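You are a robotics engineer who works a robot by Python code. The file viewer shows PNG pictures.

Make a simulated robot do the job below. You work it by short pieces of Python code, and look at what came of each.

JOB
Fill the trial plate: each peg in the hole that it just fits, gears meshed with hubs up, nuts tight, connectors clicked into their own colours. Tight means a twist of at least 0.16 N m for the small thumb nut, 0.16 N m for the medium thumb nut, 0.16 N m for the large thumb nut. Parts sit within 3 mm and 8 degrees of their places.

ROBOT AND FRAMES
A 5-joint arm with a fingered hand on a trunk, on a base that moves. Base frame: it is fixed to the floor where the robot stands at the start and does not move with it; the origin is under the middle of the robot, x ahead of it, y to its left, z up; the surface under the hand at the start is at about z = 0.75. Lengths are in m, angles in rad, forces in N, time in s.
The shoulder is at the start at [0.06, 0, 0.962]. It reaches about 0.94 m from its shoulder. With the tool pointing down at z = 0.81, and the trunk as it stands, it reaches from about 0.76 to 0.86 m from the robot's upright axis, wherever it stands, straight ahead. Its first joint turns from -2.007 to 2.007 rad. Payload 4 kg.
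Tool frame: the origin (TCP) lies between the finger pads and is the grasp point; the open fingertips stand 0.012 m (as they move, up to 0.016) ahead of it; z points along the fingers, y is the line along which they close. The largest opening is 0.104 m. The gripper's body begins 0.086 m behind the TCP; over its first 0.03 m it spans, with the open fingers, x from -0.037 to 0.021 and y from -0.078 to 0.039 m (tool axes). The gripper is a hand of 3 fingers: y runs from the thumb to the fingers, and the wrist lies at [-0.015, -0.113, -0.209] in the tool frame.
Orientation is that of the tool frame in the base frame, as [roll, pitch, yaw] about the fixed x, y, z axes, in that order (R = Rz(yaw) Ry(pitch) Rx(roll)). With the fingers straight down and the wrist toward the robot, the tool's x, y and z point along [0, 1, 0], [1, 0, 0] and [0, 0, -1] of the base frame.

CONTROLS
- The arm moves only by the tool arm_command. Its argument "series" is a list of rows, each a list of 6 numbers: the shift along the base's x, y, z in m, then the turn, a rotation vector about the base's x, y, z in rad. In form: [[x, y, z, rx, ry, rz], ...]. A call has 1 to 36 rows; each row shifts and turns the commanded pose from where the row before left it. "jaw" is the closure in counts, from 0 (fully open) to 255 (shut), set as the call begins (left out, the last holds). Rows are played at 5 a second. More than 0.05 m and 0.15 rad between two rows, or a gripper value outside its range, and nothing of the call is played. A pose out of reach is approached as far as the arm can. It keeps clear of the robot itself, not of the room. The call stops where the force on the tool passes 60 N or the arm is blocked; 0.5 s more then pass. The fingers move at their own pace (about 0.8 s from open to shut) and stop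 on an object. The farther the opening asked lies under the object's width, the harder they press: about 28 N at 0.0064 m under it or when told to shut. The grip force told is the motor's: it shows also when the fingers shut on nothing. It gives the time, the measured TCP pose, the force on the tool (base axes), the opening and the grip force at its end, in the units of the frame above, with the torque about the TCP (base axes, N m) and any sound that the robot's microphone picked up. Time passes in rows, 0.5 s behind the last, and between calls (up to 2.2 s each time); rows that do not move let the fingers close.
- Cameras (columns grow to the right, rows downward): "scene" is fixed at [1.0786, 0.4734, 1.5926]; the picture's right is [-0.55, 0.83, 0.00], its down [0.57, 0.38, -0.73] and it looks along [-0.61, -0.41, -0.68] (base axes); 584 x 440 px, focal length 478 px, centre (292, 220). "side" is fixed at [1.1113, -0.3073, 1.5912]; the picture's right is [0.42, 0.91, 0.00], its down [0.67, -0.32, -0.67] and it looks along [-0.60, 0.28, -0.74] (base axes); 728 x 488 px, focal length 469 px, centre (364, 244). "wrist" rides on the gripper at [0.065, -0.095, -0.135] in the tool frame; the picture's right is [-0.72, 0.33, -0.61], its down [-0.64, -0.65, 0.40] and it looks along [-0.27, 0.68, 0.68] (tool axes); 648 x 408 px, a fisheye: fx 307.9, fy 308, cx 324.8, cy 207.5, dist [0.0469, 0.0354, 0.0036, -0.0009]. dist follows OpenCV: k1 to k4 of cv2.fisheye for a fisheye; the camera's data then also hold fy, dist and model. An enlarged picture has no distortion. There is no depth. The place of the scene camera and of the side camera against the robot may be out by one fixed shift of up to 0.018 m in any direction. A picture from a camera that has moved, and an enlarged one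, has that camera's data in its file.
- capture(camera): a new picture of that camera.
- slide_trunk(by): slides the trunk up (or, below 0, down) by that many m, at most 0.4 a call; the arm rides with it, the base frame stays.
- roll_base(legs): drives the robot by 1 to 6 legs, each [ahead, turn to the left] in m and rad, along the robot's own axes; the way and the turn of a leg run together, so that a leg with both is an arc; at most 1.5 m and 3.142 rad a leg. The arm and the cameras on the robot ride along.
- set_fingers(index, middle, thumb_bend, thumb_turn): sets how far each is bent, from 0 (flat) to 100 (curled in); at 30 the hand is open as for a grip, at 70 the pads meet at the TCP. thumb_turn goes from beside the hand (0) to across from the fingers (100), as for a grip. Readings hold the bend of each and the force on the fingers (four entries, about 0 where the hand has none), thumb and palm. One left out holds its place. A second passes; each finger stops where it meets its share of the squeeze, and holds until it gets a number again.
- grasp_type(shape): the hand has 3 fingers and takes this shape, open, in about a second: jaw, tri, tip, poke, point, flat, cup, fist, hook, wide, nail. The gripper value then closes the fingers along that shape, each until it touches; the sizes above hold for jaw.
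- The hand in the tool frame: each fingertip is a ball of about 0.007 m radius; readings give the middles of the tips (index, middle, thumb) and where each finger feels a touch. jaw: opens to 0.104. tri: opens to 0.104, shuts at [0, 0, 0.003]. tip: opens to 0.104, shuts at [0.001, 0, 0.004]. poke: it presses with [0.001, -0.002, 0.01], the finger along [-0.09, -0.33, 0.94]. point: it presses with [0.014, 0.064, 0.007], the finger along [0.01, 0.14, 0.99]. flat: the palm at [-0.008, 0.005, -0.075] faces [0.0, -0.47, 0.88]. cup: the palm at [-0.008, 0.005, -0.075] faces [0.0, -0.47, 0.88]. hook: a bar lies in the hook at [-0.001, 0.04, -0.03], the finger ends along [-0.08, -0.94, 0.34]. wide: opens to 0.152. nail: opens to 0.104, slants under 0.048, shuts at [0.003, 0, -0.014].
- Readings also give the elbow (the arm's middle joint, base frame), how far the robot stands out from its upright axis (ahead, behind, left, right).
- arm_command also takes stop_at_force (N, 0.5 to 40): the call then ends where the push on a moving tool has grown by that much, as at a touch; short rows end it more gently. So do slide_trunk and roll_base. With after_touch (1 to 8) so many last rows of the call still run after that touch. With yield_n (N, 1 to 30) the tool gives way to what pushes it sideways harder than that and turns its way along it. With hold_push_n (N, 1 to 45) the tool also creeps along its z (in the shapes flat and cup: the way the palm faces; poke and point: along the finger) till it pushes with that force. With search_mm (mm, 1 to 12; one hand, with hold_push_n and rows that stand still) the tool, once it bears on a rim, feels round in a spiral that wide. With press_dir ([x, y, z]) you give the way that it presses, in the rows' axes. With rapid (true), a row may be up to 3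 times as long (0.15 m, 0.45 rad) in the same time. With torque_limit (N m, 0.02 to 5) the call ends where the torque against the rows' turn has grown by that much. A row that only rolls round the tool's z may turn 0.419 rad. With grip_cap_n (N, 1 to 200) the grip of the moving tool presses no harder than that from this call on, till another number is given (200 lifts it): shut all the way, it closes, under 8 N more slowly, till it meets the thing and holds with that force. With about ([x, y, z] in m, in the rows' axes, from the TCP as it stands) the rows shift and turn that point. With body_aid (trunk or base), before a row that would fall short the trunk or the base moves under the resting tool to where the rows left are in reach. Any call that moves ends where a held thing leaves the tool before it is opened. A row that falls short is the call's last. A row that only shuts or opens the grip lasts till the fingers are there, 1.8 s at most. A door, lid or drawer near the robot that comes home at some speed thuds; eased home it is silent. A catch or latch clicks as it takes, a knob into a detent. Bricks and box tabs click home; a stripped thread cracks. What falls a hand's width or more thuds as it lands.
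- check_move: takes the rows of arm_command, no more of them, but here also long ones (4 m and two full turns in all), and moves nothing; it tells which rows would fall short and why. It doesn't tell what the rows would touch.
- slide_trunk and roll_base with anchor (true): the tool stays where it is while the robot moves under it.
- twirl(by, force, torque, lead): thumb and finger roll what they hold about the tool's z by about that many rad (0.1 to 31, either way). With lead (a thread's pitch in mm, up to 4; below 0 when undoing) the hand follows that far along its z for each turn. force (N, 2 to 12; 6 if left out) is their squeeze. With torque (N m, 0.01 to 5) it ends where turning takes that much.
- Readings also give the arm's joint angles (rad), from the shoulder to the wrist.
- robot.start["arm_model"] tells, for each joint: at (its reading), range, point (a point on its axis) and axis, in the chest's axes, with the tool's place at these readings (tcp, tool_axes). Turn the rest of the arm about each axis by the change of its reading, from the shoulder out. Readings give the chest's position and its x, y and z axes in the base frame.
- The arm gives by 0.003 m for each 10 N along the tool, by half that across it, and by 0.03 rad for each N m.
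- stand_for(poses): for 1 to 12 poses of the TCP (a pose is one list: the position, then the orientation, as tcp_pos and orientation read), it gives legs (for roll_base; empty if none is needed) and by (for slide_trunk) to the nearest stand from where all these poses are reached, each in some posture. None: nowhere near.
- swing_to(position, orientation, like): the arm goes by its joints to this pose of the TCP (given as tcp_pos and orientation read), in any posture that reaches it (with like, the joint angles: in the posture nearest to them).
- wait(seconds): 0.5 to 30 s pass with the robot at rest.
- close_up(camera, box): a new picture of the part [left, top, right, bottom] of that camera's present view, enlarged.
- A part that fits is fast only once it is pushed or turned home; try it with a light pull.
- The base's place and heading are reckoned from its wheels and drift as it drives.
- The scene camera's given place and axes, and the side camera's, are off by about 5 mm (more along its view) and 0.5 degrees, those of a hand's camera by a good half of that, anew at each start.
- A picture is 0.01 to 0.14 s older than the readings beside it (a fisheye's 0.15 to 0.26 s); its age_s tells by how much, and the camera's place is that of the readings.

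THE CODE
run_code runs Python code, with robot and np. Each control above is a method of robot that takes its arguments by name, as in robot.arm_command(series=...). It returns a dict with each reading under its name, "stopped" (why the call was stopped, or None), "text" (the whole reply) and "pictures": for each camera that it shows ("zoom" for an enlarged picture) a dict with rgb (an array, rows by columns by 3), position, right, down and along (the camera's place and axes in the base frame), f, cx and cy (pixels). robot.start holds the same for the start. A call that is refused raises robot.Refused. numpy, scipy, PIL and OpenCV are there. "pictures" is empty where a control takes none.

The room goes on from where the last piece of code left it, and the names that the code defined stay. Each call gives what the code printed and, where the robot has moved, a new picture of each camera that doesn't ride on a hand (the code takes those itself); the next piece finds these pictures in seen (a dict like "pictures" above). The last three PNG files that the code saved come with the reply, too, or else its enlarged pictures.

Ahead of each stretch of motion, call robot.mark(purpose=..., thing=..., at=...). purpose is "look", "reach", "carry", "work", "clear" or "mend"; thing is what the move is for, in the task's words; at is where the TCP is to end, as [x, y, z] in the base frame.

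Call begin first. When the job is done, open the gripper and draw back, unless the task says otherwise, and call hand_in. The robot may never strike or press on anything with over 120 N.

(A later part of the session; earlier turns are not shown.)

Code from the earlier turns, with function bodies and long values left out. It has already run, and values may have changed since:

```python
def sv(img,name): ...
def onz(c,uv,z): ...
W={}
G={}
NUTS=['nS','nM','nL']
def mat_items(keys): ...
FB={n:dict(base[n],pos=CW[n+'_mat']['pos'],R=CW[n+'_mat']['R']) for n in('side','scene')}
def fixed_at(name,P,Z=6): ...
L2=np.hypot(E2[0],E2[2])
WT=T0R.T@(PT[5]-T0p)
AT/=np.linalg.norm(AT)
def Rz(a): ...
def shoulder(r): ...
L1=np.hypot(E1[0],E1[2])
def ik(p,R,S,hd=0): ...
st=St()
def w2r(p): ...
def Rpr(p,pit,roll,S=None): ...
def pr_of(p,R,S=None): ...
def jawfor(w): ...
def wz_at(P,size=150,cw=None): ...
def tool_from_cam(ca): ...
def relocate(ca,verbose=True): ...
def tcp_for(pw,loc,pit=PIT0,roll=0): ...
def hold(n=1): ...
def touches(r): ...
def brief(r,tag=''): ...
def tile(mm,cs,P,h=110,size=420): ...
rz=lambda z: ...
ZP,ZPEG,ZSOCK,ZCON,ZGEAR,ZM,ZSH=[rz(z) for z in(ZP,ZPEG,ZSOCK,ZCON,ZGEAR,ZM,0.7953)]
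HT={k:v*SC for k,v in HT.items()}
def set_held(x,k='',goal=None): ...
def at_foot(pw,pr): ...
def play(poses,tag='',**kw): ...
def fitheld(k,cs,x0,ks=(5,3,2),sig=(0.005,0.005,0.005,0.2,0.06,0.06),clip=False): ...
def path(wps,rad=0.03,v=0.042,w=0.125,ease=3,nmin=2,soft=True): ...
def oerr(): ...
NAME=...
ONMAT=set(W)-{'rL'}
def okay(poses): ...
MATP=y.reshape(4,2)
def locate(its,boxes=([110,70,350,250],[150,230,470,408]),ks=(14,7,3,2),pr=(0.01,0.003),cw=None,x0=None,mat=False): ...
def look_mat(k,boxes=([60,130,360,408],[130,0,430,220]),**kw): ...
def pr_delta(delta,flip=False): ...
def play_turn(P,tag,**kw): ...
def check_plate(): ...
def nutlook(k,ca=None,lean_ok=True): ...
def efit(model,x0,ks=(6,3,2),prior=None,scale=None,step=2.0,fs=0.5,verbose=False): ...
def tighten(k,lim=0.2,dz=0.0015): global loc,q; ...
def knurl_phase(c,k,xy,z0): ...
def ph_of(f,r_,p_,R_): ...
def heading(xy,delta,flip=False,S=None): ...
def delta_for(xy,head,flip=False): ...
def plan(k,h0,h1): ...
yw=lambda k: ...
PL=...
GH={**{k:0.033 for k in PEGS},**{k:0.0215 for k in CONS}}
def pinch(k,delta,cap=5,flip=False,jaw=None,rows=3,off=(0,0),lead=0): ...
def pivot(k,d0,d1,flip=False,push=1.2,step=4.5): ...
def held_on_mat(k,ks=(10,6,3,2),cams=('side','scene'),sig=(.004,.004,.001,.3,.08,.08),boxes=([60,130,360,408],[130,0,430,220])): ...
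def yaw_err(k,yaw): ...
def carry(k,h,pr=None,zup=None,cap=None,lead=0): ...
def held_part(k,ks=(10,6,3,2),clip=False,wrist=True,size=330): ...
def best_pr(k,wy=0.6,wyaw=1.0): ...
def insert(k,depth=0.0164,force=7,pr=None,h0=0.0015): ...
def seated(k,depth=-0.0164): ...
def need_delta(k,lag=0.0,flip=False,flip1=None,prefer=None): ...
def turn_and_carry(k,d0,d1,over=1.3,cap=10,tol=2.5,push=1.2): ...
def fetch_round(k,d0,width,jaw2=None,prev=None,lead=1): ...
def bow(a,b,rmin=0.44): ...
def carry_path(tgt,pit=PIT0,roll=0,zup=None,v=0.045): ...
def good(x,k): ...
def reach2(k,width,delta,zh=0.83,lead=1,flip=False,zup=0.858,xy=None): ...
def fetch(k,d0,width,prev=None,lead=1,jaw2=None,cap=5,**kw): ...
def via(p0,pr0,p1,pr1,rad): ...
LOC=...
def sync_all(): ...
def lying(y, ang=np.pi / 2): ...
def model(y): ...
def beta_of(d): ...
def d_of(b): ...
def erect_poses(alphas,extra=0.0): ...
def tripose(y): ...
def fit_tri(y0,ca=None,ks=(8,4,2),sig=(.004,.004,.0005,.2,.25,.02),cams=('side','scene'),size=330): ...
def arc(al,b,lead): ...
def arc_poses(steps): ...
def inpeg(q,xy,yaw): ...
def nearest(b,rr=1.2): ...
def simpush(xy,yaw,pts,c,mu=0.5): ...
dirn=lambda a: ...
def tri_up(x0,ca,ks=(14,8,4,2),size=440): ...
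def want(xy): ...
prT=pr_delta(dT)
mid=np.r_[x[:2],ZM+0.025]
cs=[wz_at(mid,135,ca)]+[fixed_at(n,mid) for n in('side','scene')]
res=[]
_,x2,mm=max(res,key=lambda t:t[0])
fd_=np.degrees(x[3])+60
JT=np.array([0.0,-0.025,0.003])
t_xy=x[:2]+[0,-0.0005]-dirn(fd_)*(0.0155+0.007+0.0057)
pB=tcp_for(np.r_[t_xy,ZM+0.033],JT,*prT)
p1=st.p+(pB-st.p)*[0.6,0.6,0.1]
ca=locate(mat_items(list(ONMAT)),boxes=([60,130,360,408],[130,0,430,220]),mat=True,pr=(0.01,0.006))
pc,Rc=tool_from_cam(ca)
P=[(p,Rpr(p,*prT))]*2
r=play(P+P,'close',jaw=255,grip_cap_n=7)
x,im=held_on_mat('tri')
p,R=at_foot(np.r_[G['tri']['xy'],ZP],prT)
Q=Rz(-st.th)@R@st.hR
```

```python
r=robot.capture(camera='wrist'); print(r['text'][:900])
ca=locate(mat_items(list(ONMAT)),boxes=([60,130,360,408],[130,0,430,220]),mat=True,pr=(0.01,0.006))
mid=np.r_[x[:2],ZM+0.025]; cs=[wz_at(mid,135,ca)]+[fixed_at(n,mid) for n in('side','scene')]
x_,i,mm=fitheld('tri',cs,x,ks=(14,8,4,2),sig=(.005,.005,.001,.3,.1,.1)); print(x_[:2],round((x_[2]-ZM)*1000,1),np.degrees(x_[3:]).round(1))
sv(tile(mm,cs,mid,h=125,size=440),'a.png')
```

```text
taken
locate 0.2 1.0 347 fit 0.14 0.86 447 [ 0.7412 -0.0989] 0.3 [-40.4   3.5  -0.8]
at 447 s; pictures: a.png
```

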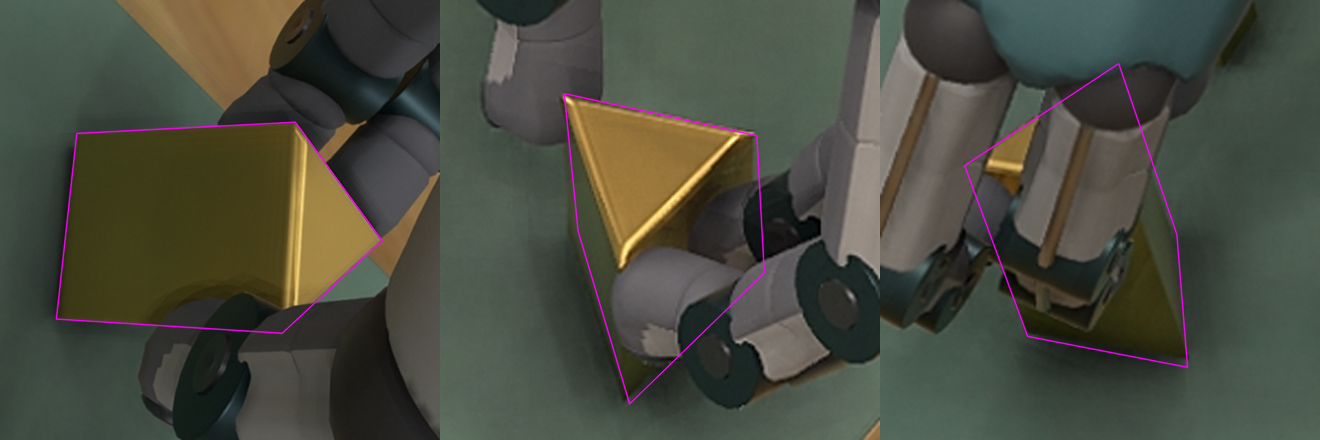

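```python
robot.mark(purpose='mend',thing=NAME['tri'],at=list(st.p))
r=play(hold(3),'open',jaw=jawfor(0.036)); touches(r)
ca=locate(mat_items(list(ONMAT)),boxes=([60,130,360,408],[130,0,430,220]),mat=True,pr=(0.01,0.006)); relocate(ca)
x,im=tri_up(np.r_[x[:2],ZM,x[3],0,0],ca); sv(im,'a.png'); print('want',want(x[:2]))
W['tri']['xy']=x[:2].copy(); W['tri']['yaw']=x[3]
pc,Rc=tool_from_cam(ca)
for n_,v in zip(('index','middle','thumb','thumb nominal'),r['fingertips']+[JT]):
    q=pc+Rc@v; print(n_,(inpeg(q,x[:2],x[3]+np.pi/3)*1000).round(1),round((q[2]-ZM)*1000,1))
```

```text
open t 448.9 tcp-cmd [ 0.7 -0.3 -1.4] z 0.7979 F [0.1, 0.1, 0.6] T [-0.02, 0.01, 0.01] w 0.0327 g 0.0 | stop: None
    mean force: [-0.22, 0.02, 0.07]
   tips [[0.0062, 0.0247, 0.0038], [-0.0108, 0.0249, 0.0033], [0.0005, -0.0252, 0.0037]] ff [0.0, 0.0, 0.0, 0.0, 0.0, 0.0] bend [56.0, 56.0, 57.0, 100.0]
locate 0.2 1.0 348 shift [-1.5 -0.8  3.4] change [ 0.2 -0.1  0.5] rot err [-0.28 -0.41  0.65]
fit 1.09 0.5 32 tri [ 0.741  -0.1024] yaw -36.8 tilt [-1.8  2.8] 1.09 0.5 32
want -44.785333075709644
index [24.3  5.4] 30.3
middle [ 22.5 -10.4] 36.5
thumb [-25.9   6.3] 32.0
thumb nominal [-25.7   6. ] 32.9
at 449 s; pictures: scene, side, a.png
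```

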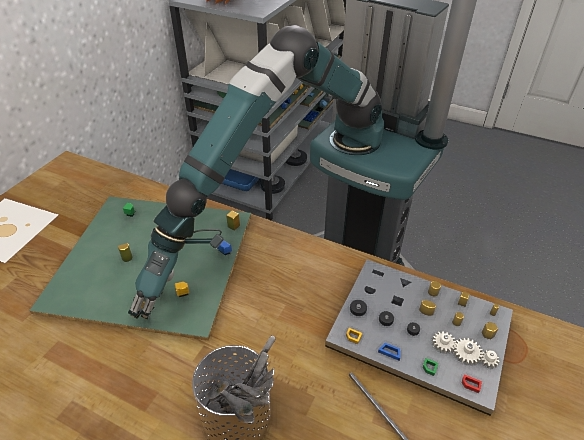

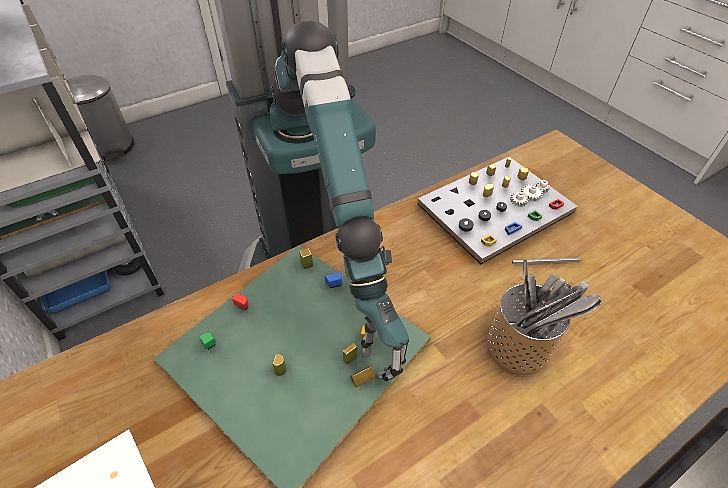

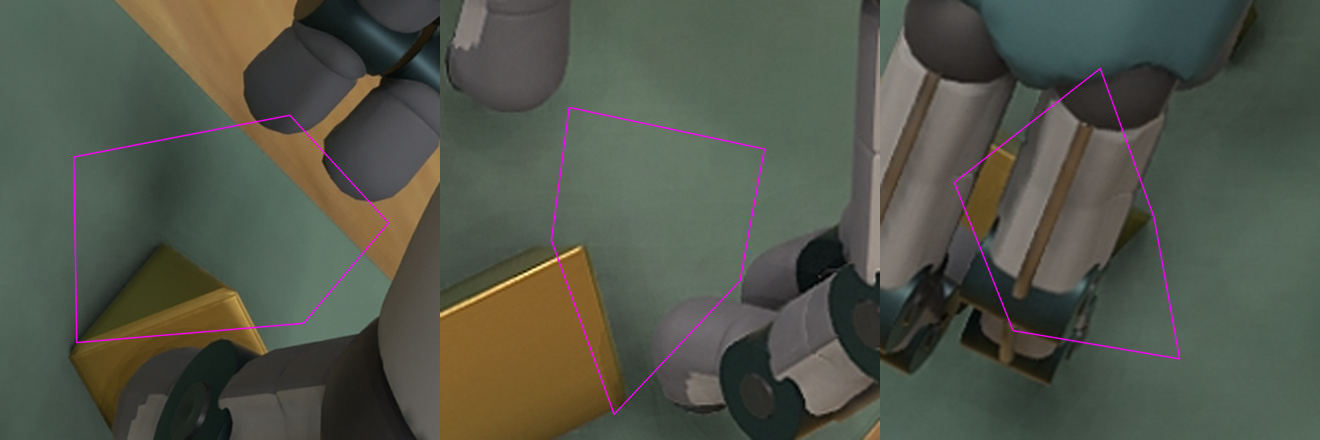

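```python
y,im=fit_tri([0.7415,-0.1085,ZM,np.radians(-98),0,0],ca,size=440,ks=(20,14,8,4,2),sig=(.006,.006,.0005,.2,.01,.02)); sv(im,'a.png'); TL=y
for n_,uv in(('side',(420,55)),('side',(300,112)),('side',(215,115)),('side',(500,65)),('side',(600,118)),('side',(160,292)),('scene',(480,118)),('scene',(570,160))):
    print(n_,uv,np.round(onz(FB[n_],uv,0.0),2))
print(MATP)
```

```text
tri edge [ 0.7392 -0.109 ] 0.7 heading, raise, roll [-87.7   0.4   0. ] 0.27 0.85 439
side (420, 55) [-1.67  1.45  0.  ]
side (300, 112) [-1.34  0.42  0.  ]
side (215, 115) [-1.52 -0.06  0.  ]
side (500, 65) [-1.31  1.88  0.  ]
side (600, 118) [-0.51  2.04  0.  ]
side (160, 292) [-0.3  -0.57 -0.  ]
scene (480, 118) [-1.81 -0.02  0.  ]
scene (570, 160) [-1.65  0.55  0.  ]
[[ 0.373  -0.124 ]
 [ 0.5333 -0.4791]
 [ 0.8795 -0.323 ]
 [ 0.7194  0.0317]]
at 449 s; pictures: a.png
```

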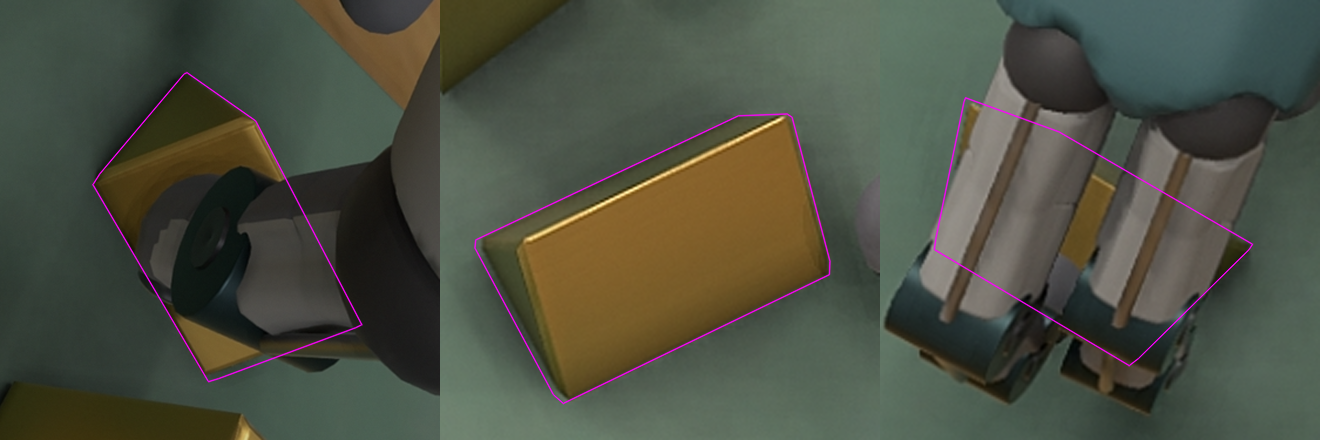

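```python
print(PL)
k='rect'; d0=delta_for(W[k]['xy'],W[k]['yaw']); print(np.degrees(d0)); prr=pr_delta(d0)
tgt=tcp_for(np.r_[W[k]['xy'],ZM+GH[k]],LOC,*prr); hv=np.r_[tgt[:2],0.832+st.t[2]]
P=path([(np.r_[st.p[:2],hv[2]],)+tuple(prT),(hv,)+tuple(prr)],rad=0.02,v=0.03,ease=2)
print(okay(P),len(P))
robot.mark(purpose='reach',thing=NAME[k],at=list(tgt))
r=play(P,'over')
r=robot.grasp_type(shape='tip'); st.r=r; brief(r,'shape')
b,x=look_mat(k); sv(b,'a.png'); print(x, st.pinl)
```

```text
{'hex': (-0.25899680788947477, 0.23872737131478566), 'sqS': (0.481623380434496, 0.6242602663061605), 'sqL': (0.3140766141253004, -0.48106034201183734), 'rect': (0.46317733423252133, -0.4146501416598894), 'oval': (0.5881970119555618, -0.5827446474404493), 'tri': (0.08288795629309045, 0.41983985241785665)}
26.421677887441263
True 6
over t 450.4 tcp-cmd [ 0.3  0.2 -1.3] z 0.8341 F [-0.4, -0.2, -0.1] T [0.01, 0.0, -0.02] w 0.0327 g 0.0 | stop: None
shape t 451.3 tcp-cmd [ 0.5  0.  -1.3] z 0.8341 F [0.5, 0.4, 0.9] T [0.02, 0.04, -0.01] w 0.0952 g 0.1 | stop: None
locate 0.14 1.0 498 shift [-1.5 -0.9  3.3] change [ 0.  -0.1 -0. ] rot err [-0.3  -0.4   0.65]
part [-0.1 -0.1] -0.1 0.99 271
[ 0.6973 -0.1356  0.76    0.2581  0.0003 -0.0004] 0.992619926199262
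at 453 s; pictures: scene, side, a.png
```

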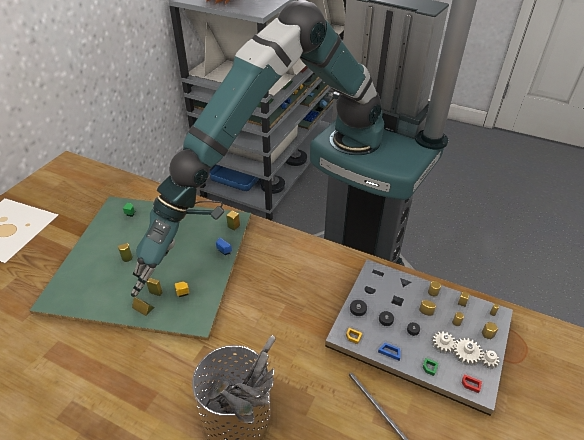

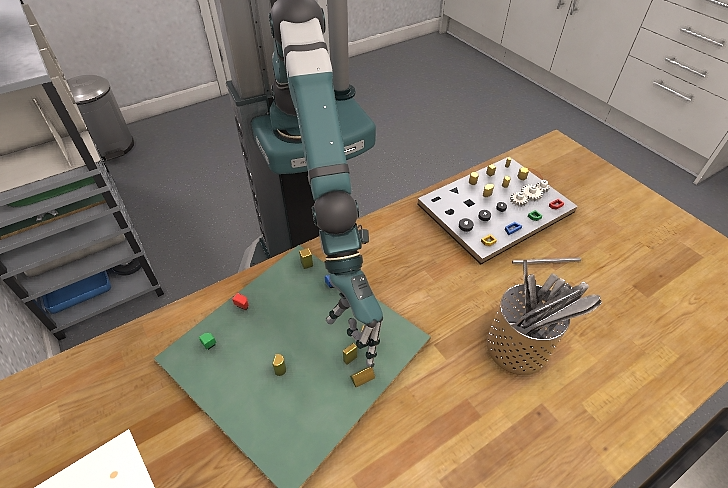

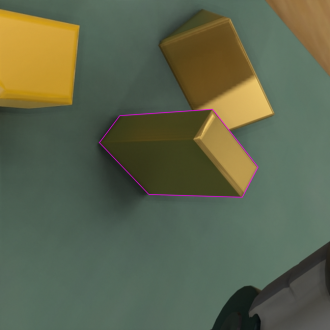

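```python
k='rect'
r=pinch(k,d0,jaw=jawfor(0.025),cap=5,lead=2)
if r:
    x,im=held_on_mat(k); sv(im,'b.png'); W[k]['xy']=x[:2]; W[k]['yaw']=x[3]
    d1=need_delta(k,prefer=np.radians(-24)); print(np.degrees(d1))
```

```text
down t 456.1 tcp-cmd [ 1.1  0.2 -1.7] z 0.798 F [0.8, -0.4, -0.5] T [0.03, 0.01, 0.0] w 0.022 g 0.1 | stop: None
close t 457.8 tcp-cmd [ 1.   0.4 -2.1] z 0.7976 F [0.7, -1.0, 0.2] T [0.0, 0.0, 0.03] w 0.0034 g 5.0 | stop: None
    mean force: [0.15, -0.02, 0.49] / touch: [[0.0009, 0.0035, 0.0054], -, [-0.0002, -0.0071, 0.0037]]
   tips [[0.001, 0.0092, 0.0049], [-0.0091, -0.0033, -0.0544], [0.0006, -0.0119, 0.0031]] ff [5.5, 0.0, 0.0, 0.0, 5.2, 0.1] bend [66.0, 98.0, 67.0, 100.0]
held [12.5 -2.1 34.1] tilt [0. 0.] yaw 14.9 
locate 0.11 1.0 385 shift [-1.1 -0.5  3.6] change [0.4 0.4 0.3] rot err [-0.35 -0.48  0.6 ]
fit 0.17 0.99 436 moved [-0.2  0.1] z -0.1 yaw diff 0.4
held [12.7 -1.8 33.8] tilt [0.1 0.1] yaw 15.3 
-24.523470410510743
at 458 s; pictures: scene, side, b.png
```

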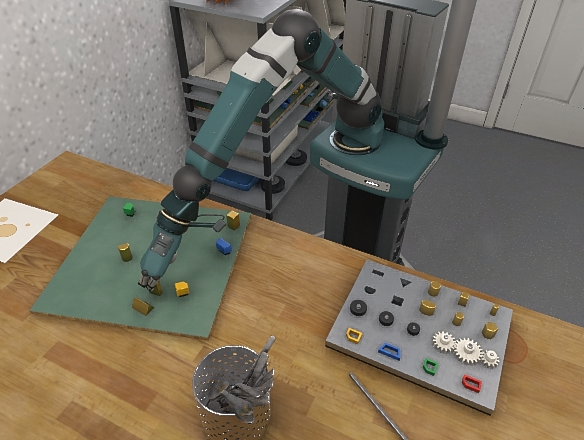

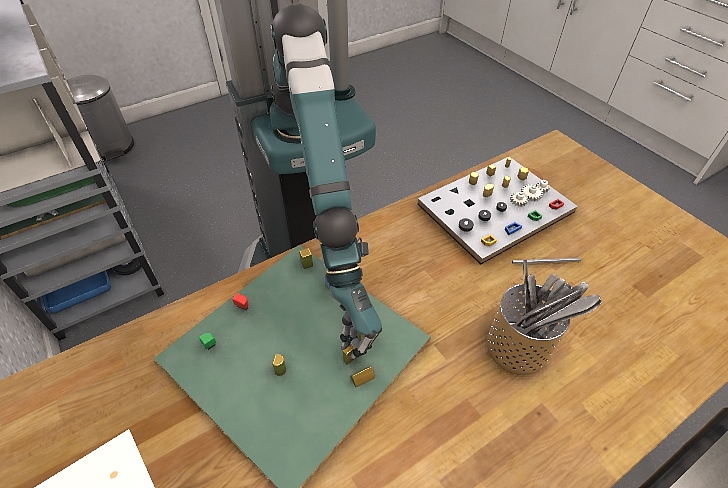

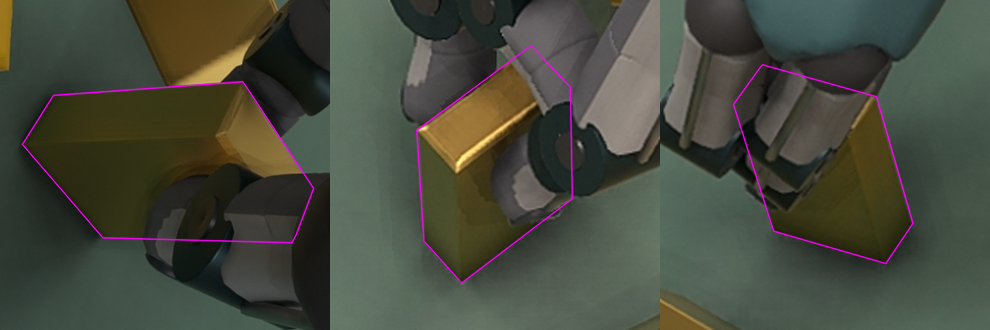

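```python
x=turn_and_carry(k,d0,d1,over=4)
if x is not None: print(good(x,k))
```

```text
pivot t 461.1 tcp-cmd [ 0.6  0.3 -1.7] z 0.7979 F [1.3, 0.0, 1.5] T [-0.02, -0.01, 0.05] w 0.0035 g 5.4 | stop: None
    touch: [[0.0001, 0.0051, 0.0052], -, [0.0016, -0.0052, 0.0033]]
   tips [[0.001, 0.0092, 0.0049], [-0.0091, -0.0021, -0.0569], [0.0012, -0.0125, 0.0029]] ff [6.1, 0.0, 0.1, 0.0, 5.5, 0.0] bend [66.0, 100.0, 68.0, 100.0]
hand turned -58.9
held [-12.9  -2.3  33.5] tilt [0. 0.] yaw -43.6 
locate 0.1 1.0 228 shift [-1.8  0.3  4.1] change [-0.7  0.8  0.5] rot err [-0.68 -0.13  0.78]
fit 0.31 0.83 465 moved [ 2.5 -0.2] z 0.3 yaw diff 3.9
held [-11.1  -1.4  33.5] tilt [ 0.4 -1.8] yaw -39.7 
yaw error to come -0.8
CHECK: would fall short: row 15, 16, 18 (row 15: joint 3 at its end (1 is at the shoulder); short by 0.011 m and 0.017 rad; the last pose is in reach with the trunk moved by -0.05 m; with body_aid the robot looks for a place from which the rows are in reach)
at 461 s; pictures: scene, side, b.png
```

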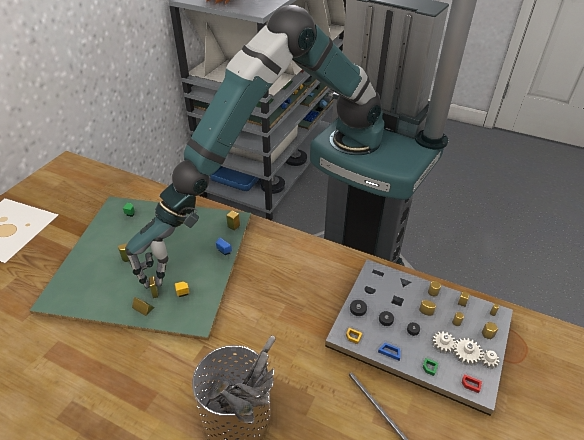

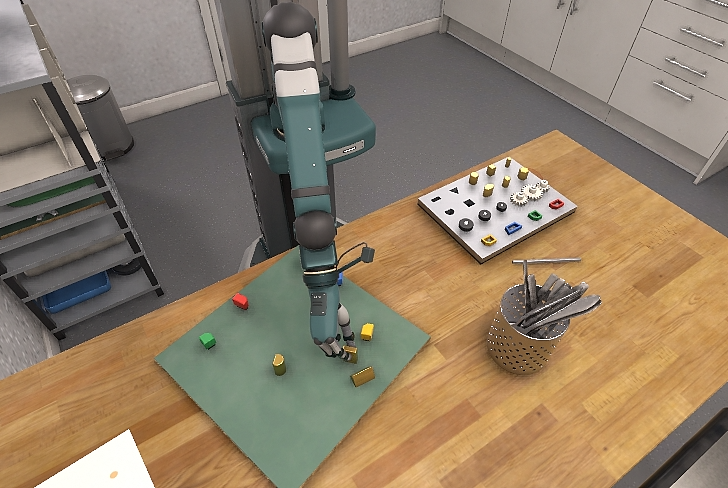

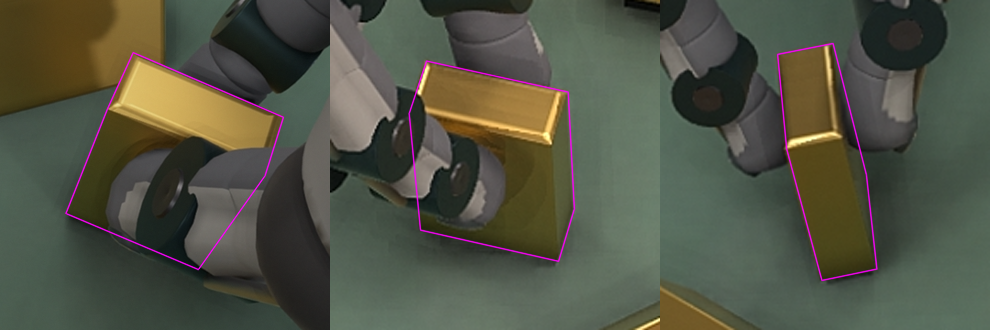

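```python
am=robot.start['arm_model']; JR=np.array([j['range'] for j in am['joints']]) if 'joints' in am else None
print(am if JR is None else JR, AT, WT, L1, L2)
def margin(pw,d,flip,S,z=None,hd=0):
    pr=pr_delta(np.radians(d),flip); p=w2r(pw); R=Rpr(p,*pr,S); q=ik(p,R,S,hd)
    if q is None: return None
    idx=[0,1,3,5,6] if len(JR)==7 else None
    qq=q[[0,1,3,5,6]]; J=JR[idx] if idx else JR
    m=np.minimum(qq-J[:,0],J[:,1]-qq); return '%d:%+.2f'%(np.argmin(m)+1,m.min())
cases=[('rect hole',G['rect']['xy'],(0.79,0.86),(-28.5,),False),('D hole',G['D']['xy'],(0.79,0.86),(-31,),False),('D',W['D']['xy'],(0.793,0.86),(-42,0,36),False),
('green',W['green']['xy'],(0.781,0.86),(-42,0,45),False),('yellow',W['yellow']['xy'],(0.781,0.86),(-42,0,45),False),
('red flip',W['red']['xy'],(0.781,0.86),(-20,-42),True),('blue flip',W['blue']['xy'],(0.781,0.86),(-8,-34),True),
('red sock',G['red']['xy'],(0.794,0.85),(-40,),False),('yel sock',G['yellow']['xy'],(0.794,0.85),(-15,),False),('sqL',W['sqL']['xy'],(0.793,0.86),(18,-31),False),('sqL hole',G['sqL']['xy'],(0.79,0.86),(-31,),False),('tri',W['tri']['xy'],(0.77,0.86),(0,25),False)]
for dz in(-0.15,-0.1,-0.05,0,0.1,0.15,0.2,0.25,0.3,0.35):
    S=st.S+[0,0,dz]; print('trunk',dz)
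    print('   ',' | '.join(n_+' '+' '.join(str(margin(np.r_[xy,z],d,f,S)) for z in zs for d in ds) for n_,xy,zs,ds,f in cases))
```

```text
{'at': [0.5983, 0.36233, 0.0, 1.41843, 0.0, 0.71489, 0.0014], 'range': [[-1.95477, 1.95477], [-0.31416, 2.70526], [0.0, 0.0], [0.03491, 2.56563], [0.0, 0.0], [-2.00713, 2.00713], [-3.00197, 3.00197]], 'point': [[0.06, 0.0, -0.0999], [0.06, 0.0, 0.0001], [0.0898, -0.0203, 0.0953], [0.1882, -0.0874, 0.3041], [0.2864, -0.1544, 0.317], [0.4813, -0.2872, 0.2667], [0.5161, -0.3109, 0.2108]], 'axis': [[0.0, 0.0, -1.0], [0.5633, 0.8263, 0.0], [0.0, 0.0, 0.0], [0.5633, 0.8263, 0.0], [0.0, 0.0, 0.0], [0.5633, 0.8263, 0.0], [0.4974, -0.339, -0.7986]], 'slides': [False, False, False, False, False, False, False], 'tcp': [0.5836, -0.3386, 0.0575], 'tool_axes': [[0.5642, 0.8256, 0.0009], [0.8256, -0.5642, 0.0001], [0.0006, 0.0006, -1.0]]} [0.0001 0.6018 0.7986] [-0.0151 -0.1134 -0.2092] 0.34130631399307965 0.356688112914658
trunk -0.15
Traceback (most recent call last):
  File "code133", line 15, in <module>
    print('   ',' | '.join(n_+' '+' '.join(str(margin(np.r_[xy,z],d,f,S)) for z in zs for d in ds) for n_,xy,zs,ds,f in cases))
                ~~~~~~~~~~^^^^^^^^^^^^^^^^^^^^^^^^^^^^^^^^^^^^^^^^^^^^^^^^^^^^^^^^^^^^^^^^^^^^^^^^^^^^^^^^^^^^^^^^^^^^^^^^^^^^
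  File "code133", line 15, in <genexpr>
    print('   ',' | '.join(n_+' '+' '.join(str(margin(np.r_[xy,z],d,f,S)) for z in zs for d in ds) for n_,xy,zs,ds,f in cases))
                                  ~~~~~~~~^^^^^^^^^^^^^^^^^^^^^^^^^^^^^^^^^^^^^^^^^^^^^^^^^^^^^^^^
  File "code133", line 15, in <genexpr>
    print('   ',' | '.join(n_+' '+' '.join(str(margin(np.r_[xy,z],d,f,S)) for z in zs for d in ds) for n_,xy,zs,ds,f in cases))
                                               ~~~~~~^^^^^^^^^^^^^^^^^^^
  File "code133", line 6, in margin
    idx=[0,1,3,5,6] if len(JR)==7 else None
                       ~~~^^^^
TypeError: object of type 'NoneType' has no len()
at 461 s; pictures: none, as the robot has not moved
```

```python
JR=np.array(am['range'])
for dz in(-0.15,-0.1,-0.06,0,0.1,0.15,0.2,0.25,0.3,0.35):
    S=st.S+[0,0,dz]; print('trunk',dz)
    out=[]
    for n_,xy,zs,ds,f in cases:
        ms=[margin(np.r_[xy,z],d,f,S) for z in zs for d in ds]
        out.append(n_+' '+('FAR' if None in ms else min(ms,key=lambda s:float(s[2:]))))
    print('   ',' | '.join(out))
```

```text
trunk -0.15
    rect hole 2:-0.06 | D hole 2:+0.08 | D 2:+0.60 | green 2:+0.49 | yellow 2:+0.48 | red flip FAR | blue flip 4:-0.32 | red sock 2:+0.72 | yel sock 2:+0.51 | sqL 2:-0.09 | sqL hole 2:+0.18 | tri 2:+0.84
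trunk -0.1
    rect hole 2:-0.00 | D hole 2:+0.14 | D 2:+0.66 | green 3:+0.55 | yellow 3:+0.53 | red flip FAR | blue flip 4:-0.19 | red sock 2:+0.77 | yel sock 2:+0.55 | sqL 2:-0.03 | sqL hole 2:+0.23 | tri 2:+0.86
trunk -0.06
    rect hole 3:-0.01 | D hole 3:+0.12 | D 3:+0.69 | green 3:+0.54 | yellow 3:+0.51 | red flip FAR | blue flip 4:-0.09 | red sock 2:+0.82 | yel sock 2:+0.60 | sqL 3:-0.04 | sqL hole 3:+0.22 | tri 2:+0.89
trunk 0
    rect hole 3:-0.04 | D hole 3:+0.09 | D 3:+0.68 | green 3:+0.54 | yellow 3:+0.51 | red flip FAR | blue flip 5:+0.04 | red sock 3:+0.84 | yel sock 3:+0.61 | sqL 3:-0.08 | sqL hole 3:+0.19 | tri 2:+0.96
trunk 0.1
    rect hole 3:-0.04 | D hole 3:+0.09 | D 3:+0.69 | green 3:+0.54 | yellow 3:+0.52 | red flip FAR | blue flip 5:+0.04 | red sock 3:+0.85 | yel sock 3:+0.61 | sqL 3:-0.08 | sqL hole 3:+0.19 | tri 3:+1.07
trunk 0.15
    rect hole 3:-0.02 | D hole 3:+0.11 | D 3:+0.73 | green 3:+0.58 | yellow 3:+0.56 | red flip FAR | blue flip 5:+0.04 | red sock 3:+0.89 | yel sock 3:+0.62 | sqL 3:-0.05 | sqL hole 3:+0.22 | tri 3:+1.08
trunk 0.2
    rect hole 3:+0.03 | D hole 3:+0.16 | D 3:+0.78 | green 3:+0.63 | yellow 3:+0.61 | red flip FAR | blue flip 5:+0.04 | red sock 3:+0.94 | yel sock 3:+0.65 | sqL 3:+0.01 | sqL hole 3:+0.26 | tri 3:+1.11
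trunk 0.25
    rect hole 3:+0.11 | D hole 3:+0.23 | D 3:+0.85 | green 3:+0.70 | yellow 3:+0.68 | red flip FAR | blue flip 5:+0.04 | red sock 3:+1.02 | yel sock 3:+0.71 | sqL 3:+0.08 | sqL hole 3:+0.33 | tri 3:+1.15
trunk 0.3
    rect hole 3:+0.20 | D hole 3:+0.32 | D 3:+0.95 | green 3:+0.80 | yellow 3:+0.78 | red flip FAR | blue flip 5:+0.04 | red sock 3:+1.11 | yel sock 3:+0.78 | sqL 3:+0.18 | sqL hole 3:+0.41 | tri 3:+1.02
trunk 0.35
    rect hole 3:+0.31 | D hole 3:+0.43 | D 3:+1.06 | green 3:+0.91 | yellow 3:+0.89 | red flip FAR | blue flip FAR | red sock 2:+1.11 | yel sock 3:+0.88 | sqL 3:+0.30 | sqL hole 3:+0.52 | tri 3:+0.84
at 461 s; pictures: none, as the robot has not moved
```

```python
k='rect'; prc=pr_of(st.p,st.R)
zup=w2r([0,0,ZPEG+0.028])[2]+(-st.R@st.hp)[2]
P=hold(1)+path([(np.r_[st.p[:2],zup],)+tuple(prc)],v=0.03,ease=2,soft=False)
robot.mark(purpose='carry',thing=NAME[k],at=list(tcp_for(np.r_[G[k]['xy'],ZP],st.hp,*prc)))
r=play(P,'lift',jaw=255,grip_cap_n=10); touches(r)
r=robot.slide_trunk(by=0.25,anchor=True); st.r=r; brief(r,'trunk'); touches(r)
print(st.S,shoulder(r),r['joint angles'],oerr())
```

```text
lift t 462.8 tcp-cmd [-0.4 -1.1 -4.3] z 0.8657 F [0.1, 0.1, -1.0] T [0.02, 0.0, 0.01] w 0.0046 g 10.4 | stop: None
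    touch: [[0.0005, 0.0049, 0.0042], -, [0.0016, -0.0059, 0.0031]]
   tips [[0.001, 0.0092, 0.0049], [-0.0093, -0.0027, -0.0578], [0.0009, -0.0112, 0.0034]] ff [9.8, 0.0, 0.0, 0.1, 9.8, 0.0] bend [67.0, 100.0, 67.0, 100.0]
trunk t 466.9 tcp-cmd [ 0.8 -1.1 -5.9] z 0.8641 F [-0.3, 0.1, -0.5] T [-0.01, 0.01, -0.01] w 0.0039 g 10.2 | stop: None
    touch: [[0.0008, 0.0044, 0.0035], -, [0.0005, -0.006, 0.0027]]
   tips [[0.0004, 0.009, 0.0037], [-0.0093, -0.0027, -0.0578], [0.0003, -0.0128, 0.0033]] ff [9.2, 0.0, 0.1, 0.0, 9.3, 0.0] bend [67.0, 100.0, 67.0, 100.0]
[0.0596 0.0011 0.961 ] [ 0.0609 -0.0005  1.2105] [0.267, 1.042, 0.0, 1.637, 0.0, -0.293, 0.635] [-0.25 -0.02  0.12]
at 467 s; pictures: scene, side
```

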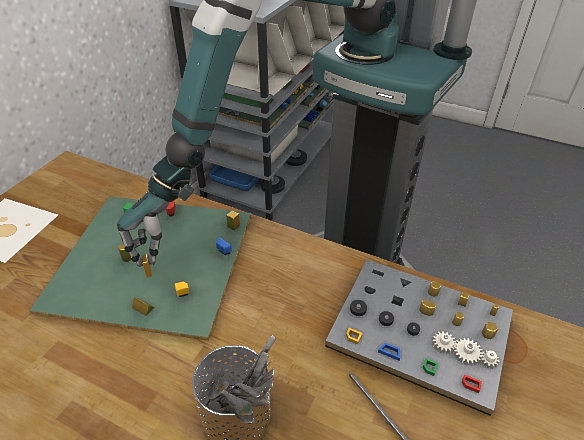

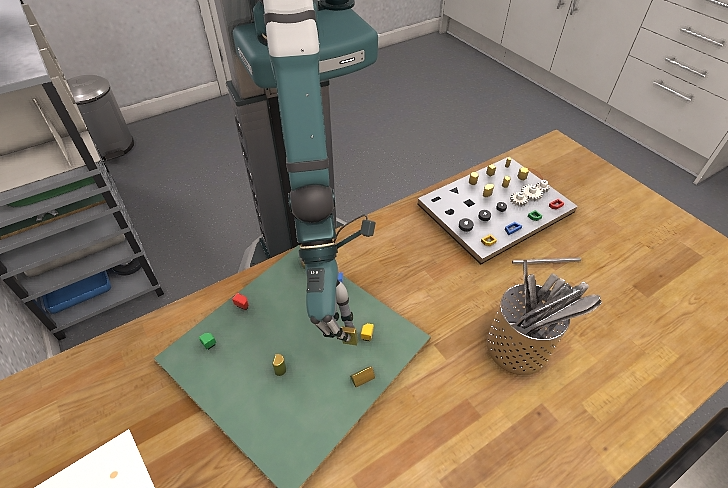

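```python
st.S=np.array([0.0596,0.0011,1.211])
ca=locate(mat_items(list(ONMAT)),boxes=([60,130,360,408],[130,0,430,220]),mat=True); relocate(ca)
tgt=tcp_for(np.r_[G[k]['xy'],ZP+0.009],st.hp,*prc)
wps,rr=via(st.p,prc,np.r_[tgt[:2],st.p[2]],prc,[(0.028,0.06),(0.06,0.028)])
P=path(wps[1:]+[(tgt,)+tuple(prc)],rad=rr[1:],v=0.045); P+=P[-1:]
if okay(P):
    robot.mark(purpose='carry',thing=NAME[k],at=list(tgt-[0,0,0.009]))
    r=play(P,'carry'); touches(r)
    x,im=held_part(k,size=440); sv(im,'a.png'); print(good(x,k))
```

```text
locate 0.12 1.0 175 shift [-1.9  1.2  5.3] change [-0.1  0.9  1.2] rot err [-0.41 -0.27  0.39]
carry t 470.6 tcp-cmd [-0.5 -0.2 -3.7] z 0.8193 F [0.1, 0.6, -1.0] T [0.0, 0.0, -0.05] w 0.0039 g 10.3 | stop: None
    touch: [[-0.0004, 0.0051, 0.004], -, [0.0003, -0.0055, 0.0026]]
   tips [[0.0004, 0.009, 0.0037], [-0.0093, -0.0027, -0.0578], [0.0003, -0.0128, 0.0033]] ff [9.3, 0.1, 0.1, 0.1, 9.3, 0.0] bend [67.0, 100.0, 67.0, 100.0]
locate 0.33 0.92 1658 shift [-0.9 -0.6  3.5] change [ 1.  -1.8 -1.8] rot err [-0.39 -0.35  0.43]
fit 0.35 0.75 394 held [-11.3  -1.7  34.6] tilt [2.9 0.8] yaw 8.6 ('off', array([-1.4,  2. ]), 'h', np.float64(9.7))
yaw error 0.7
LOOK FIRST
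False
at 471 s; pictures: scene, side, a.png
```

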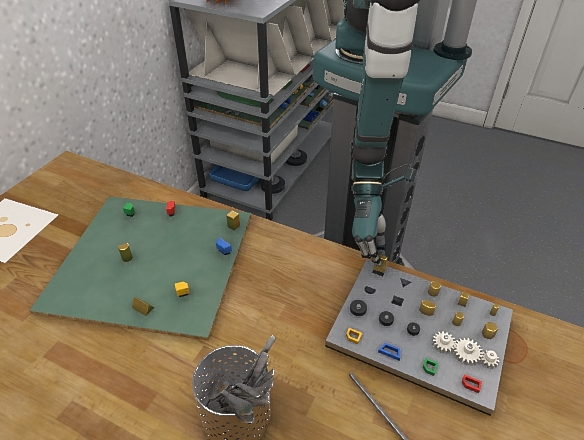

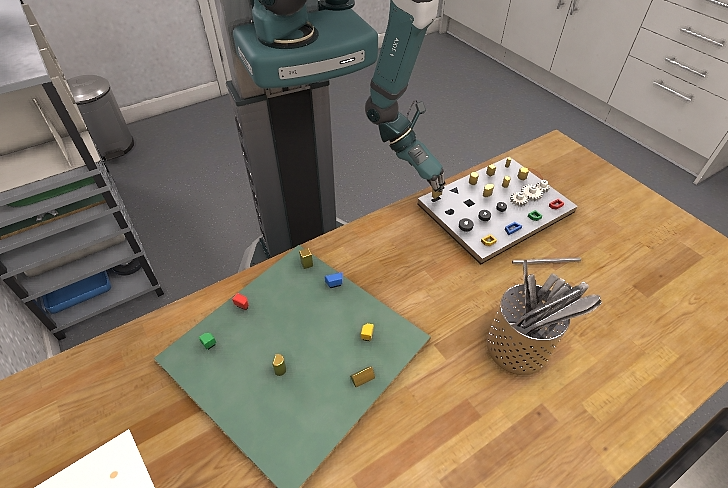

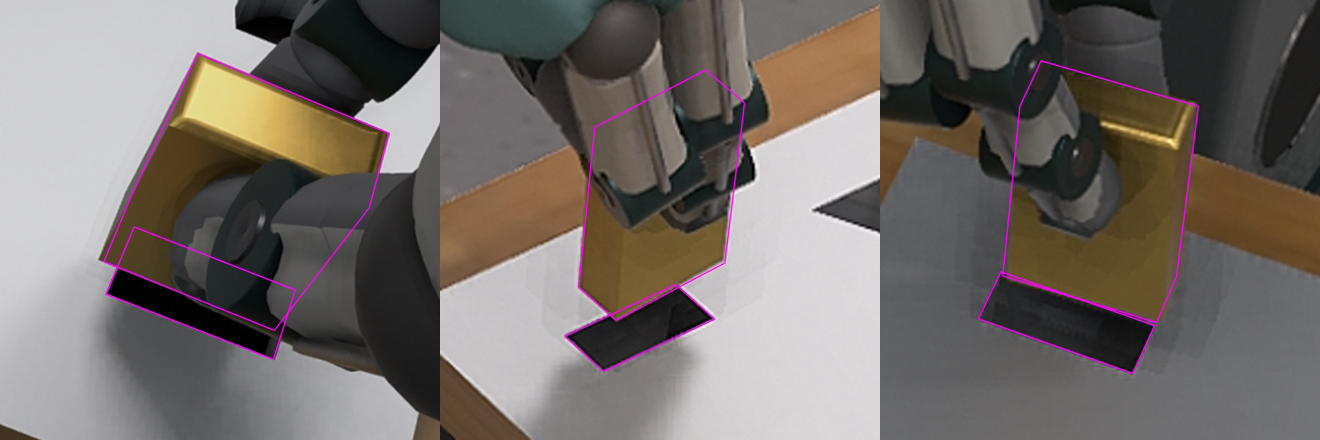

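```python
x,im=held_part(k,ks=(8,5,3,2),size=440); sv(im,'a.png')
x2,im=held_part(k,ks=(6,3,2),wrist=False,size=440); sv(im,'b.png')
```

```text
locate 0.33 0.92 1668 shift [-0.9 -0.6  3.5] change [-0. -0.  0.] rot err [-0.39 -0.35  0.43]
fit 0.35 0.76 392 held [-11.2  -1.8  34.5] tilt [3.  0.8] yaw 8.7 ('off', array([-1.5,  2. ]), 'h', np.float64(9.8))
yaw error 0.8
fit 0.16 0.99 178 held [-11.   -2.5  35.5] tilt [4.6 0.6] yaw 9.2 ('off', array([-2.1,  2.6]), 'h', np.float64(9.0))
yaw error 1.3
at 471 s; pictures: a.png, b.png
```

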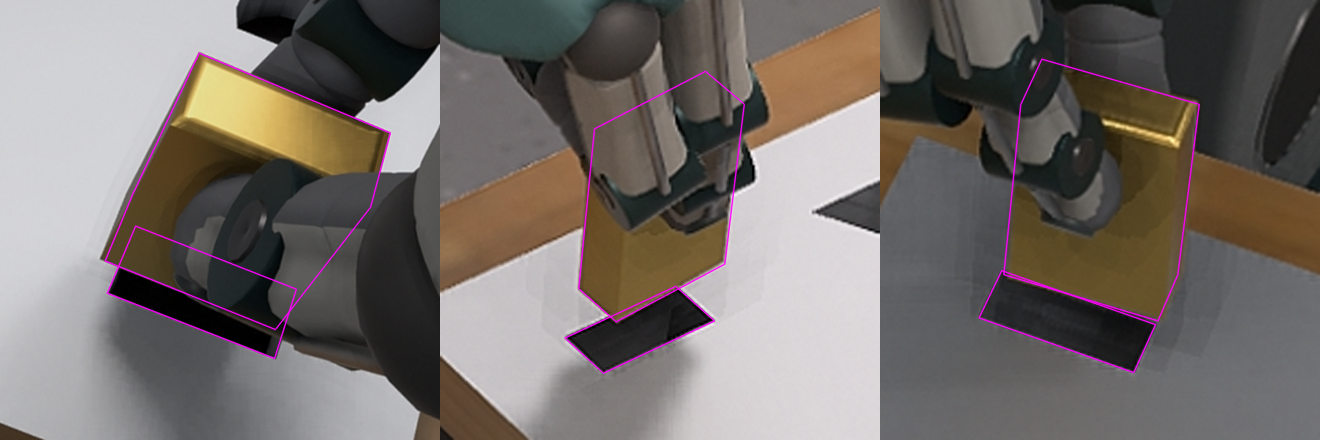

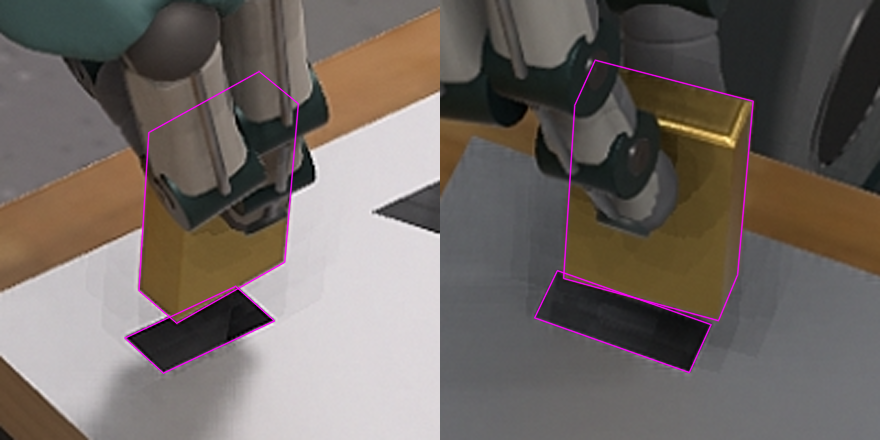

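```python
set_held(0.65*x2+0.35*x,goal=G[k]['xy']); prb=best_pr(k)
p,R=at_foot(np.r_[G[k]['xy'],ZP+0.0035],prb)
P=path([(p,)+prb],v=0.004,w=0.04,ease=1,soft=False); P+=P[-1:]*2
robot.mark(purpose='carry',thing=NAME[k],at=list(p-[0,0,0.0035]))
r=play(P,'centre')
x,im=held_part(k,ks=(6,3,2),size=440); sv(im,'a.png')
if st.fit['inl']>0.8 and np.linalg.norm(x[:2]-G[k]['xy'])<0.002 and abs(yaw_err(k,x[3]))<3:
    ft=insert(k,h0=0.002,pr=prb)
    x,im=held_part(k,ks=(6,3,2),clip=True,wrist=False,size=440); sv(im,'b.png')
```

```text
held [-11.1  -2.2  35.2] tilt [4.1 0.7] yaw 9.0 ('off', array([-1.9,  2.4]), 'h', np.float64(9.3))
left: lean about pinch, across, yaw [3.6 0.7 1.2]
centre t 471.6 tcp-cmd [-0.6  0.3 -4.1] z 0.8132 F [0.1, 0.0, -1.2] T [0.01, 0.01, 0.02] w 0.0039 g 10.4 | stop: None
    mean force: [0.38, -0.12, -1.09] / touch: [[0.0007, 0.0053, 0.0043], -, [0.0009, -0.006, 0.0023]]
locate 0.33 0.9 1572 shift [-0.8 -0.3  4.6] change [0.1 0.3 1.1] rot err [-0.33 -0.19  0.25]
fit 0.23 0.87 414 held [-9.8 -2.4 34.7] tilt [3.8 1.9] yaw 6.4 ('off', array([-0.3,  0.7]), 'h', np.float64(3.3))
yaw error -1.5
insert t 474.4 tcp-cmd [-0.  -1.1 -2.8] z 0.7937 F [0.9, 0.7, 0.7] T [-0.02, 0.02, -0.03] w 0.0039 g 9.9 | stop: None
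    touch: [[0.0012, 0.0059, 0.004], -, [0.0003, -0.0059, 0.0028]]
   tips [[0.0004, 0.009, 0.0037], [-0.0093, -0.0027, -0.0578], [0.001, -0.0123, 0.0033]] ff [9.7, 0.1, 0.0, 0.0, 9.6, 0.1] bend [67.0, 100.0, 67.0, 100.0]
   foot at -17.4
fit 0.16 0.97 116 held [-11.5  -1.1  33.1] tilt [ 1.8 -0.9] yaw 7.0 ('off', array([0.3, 0. ]), 'h', np.float64(-16.6))
yaw error -0.8
at 474 s; pictures: scene, side, a.png, b.png
```

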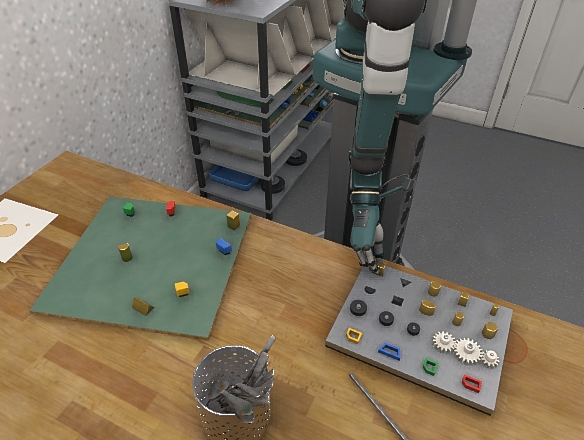

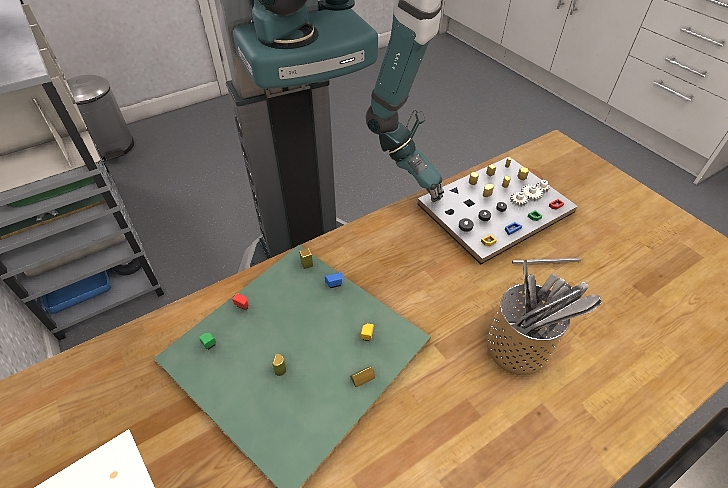

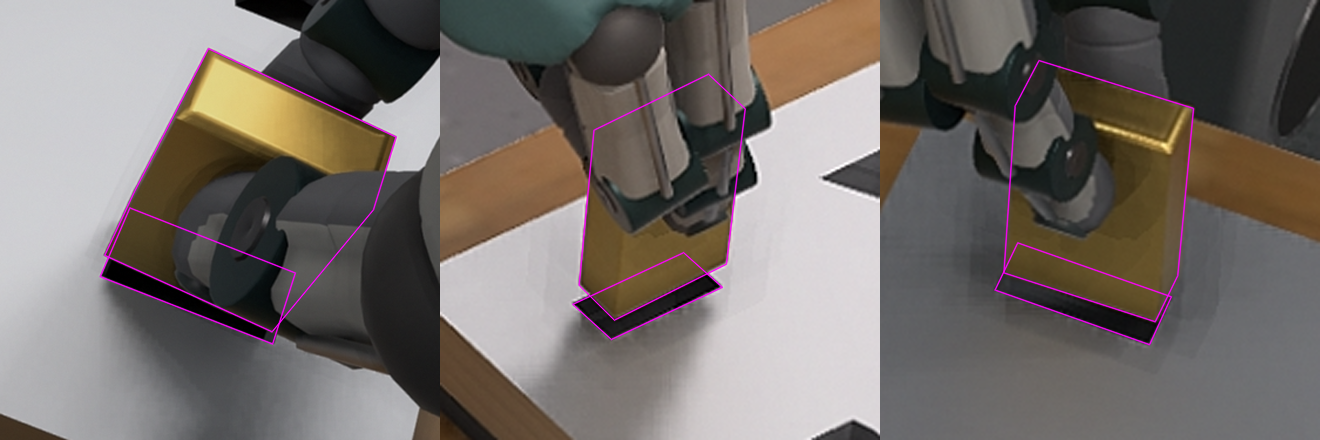

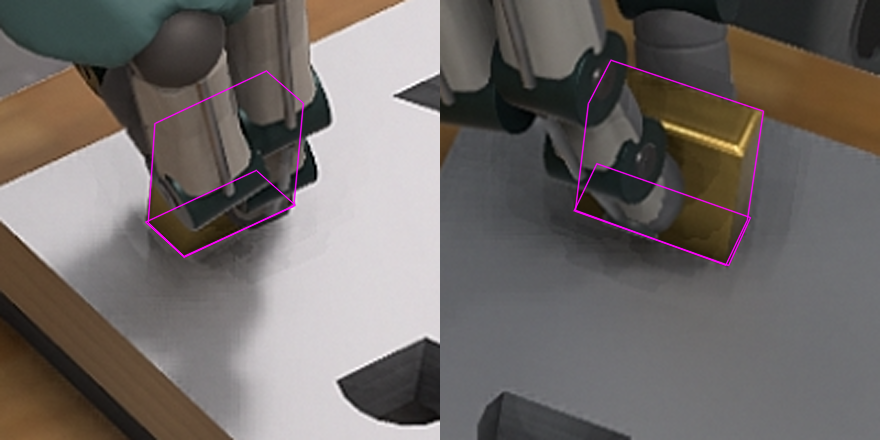

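```python
print({k:(G[k]['xy'],G[k].get('z')) for k in NUTS},{k:HT[k] for k in HT})
k='D'; d0=np.radians(9); print('pinch heading in part',np.degrees(heading(w2r(np.r_[W[k]['xy'],.8])[:2],d0)-W[k]['yaw']))
x=fetch(k,d0,0.036,prev='rect',cap=3)
```

```text
{'nS': (array([0.4864, 0.369 ]), np.float64(0.773225573660024)), 'nM': (array([0.494 , 0.3134]), np.float64(0.773225573660024)), 'nL': (array([0.502, 0.254]), np.float64(0.773225573660024))} {'rect': np.float64(0.04266959477580618), 'tri': np.float64(0.04266959477580618), 'rL': np.float64(0.04266959477580618), 'sqS': np.float64(0.04266959477580618), 'rS': np.float64(0.04266959477580618), 'D': np.float64(0.04266959477580618), 'sqL': np.float64(0.04266959477580618), 'oval': np.float64(0.04266959477580618), 'rM': np.float64(0.04266959477580618), 'hex': np.float64(0.04266959477580618), 'red': np.float64(0.0300861582253046), 'green': np.float64(0.0300861582253046), 'yellow': np.float64(0.0300861582253046), 'blue': np.float64(0.0300861582253046), 'nS': 0.015511600000000047, 'nM': 0.015511600000000047, 'nL': 0.015511600000000047, 'gS': np.float64(0.022189581902508575), 'gM': np.float64(0.022189581902508575), 'gL': np.float64(0.022189581902508575)}
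pinch heading in part -70.79967696838223
reach t 479.6 tcp-cmd [-0.1  0.2 -3.4] z 0.8312 F [0.1, 0.2, 0.2] T [0.01, -0.04, -0.02] w 0.0368 g 0.0 | stop: None
    mean force: [0.24, 0.45, 0.25]
fit 0.18 0.97 218 rect off [ 0.2 -0.2] foot -16.3 yaw -0.5 tilt [-0.  -0.4]
locate 0.24 0.99 148 shift [-1.7  0.1  5. ] change [-0.9  0.4  0.4] rot err [-0.3  -0.19  0.27]
part [-0.   0.2] 1.8 0.92 258
down t 480.7 tcp-cmd [-0.6 -1.6 -3.7] z 0.7979 F [-0.4, 0.1, 0.3] T [-0.03, 0.01, 0.0] w 0.0368 g 0.1 | stop: None
close t 482.3 tcp-cmd [-0.9 -1.5 -3.3] z 0.7983 F [-0.1, 0.7, 0.4] T [-0.01, -0.01, -0.03] w 0.0173 g 3.0 | stop: None
    mean force: [0.04, 0.28, 0.37] / touch: [[0.0006, 0.0111, 0.0044], -, [0.0001, -0.0122, 0.003]]
   tips [[0.0, 0.0163, 0.0037], [-0.0094, -0.0037, -0.0535], [-0.0006, -0.0178, 0.003]] ff [3.4, 0.0, 0.0, 0.0, 3.9, 0.0] bend [62.0, 97.0, 63.0, 100.0]
held [ 4.  -2.1 36.3] tilt [0. 0.] yaw 55.2 
locate 0.14 1.0 52 shift [-2.1  0.5  5.1] change [-0.4  0.4  0.1] rot err [-0.37 -0.17  0.33]
fit 0.43 0.75 493 moved [0.7 0.2] z 0.9 yaw diff 1.1
held [ 4.5 -2.  35.2] tilt [-1.  -0.4] yaw 56.3
at 482 s; pictures: scene, side, c.png, b.png
```

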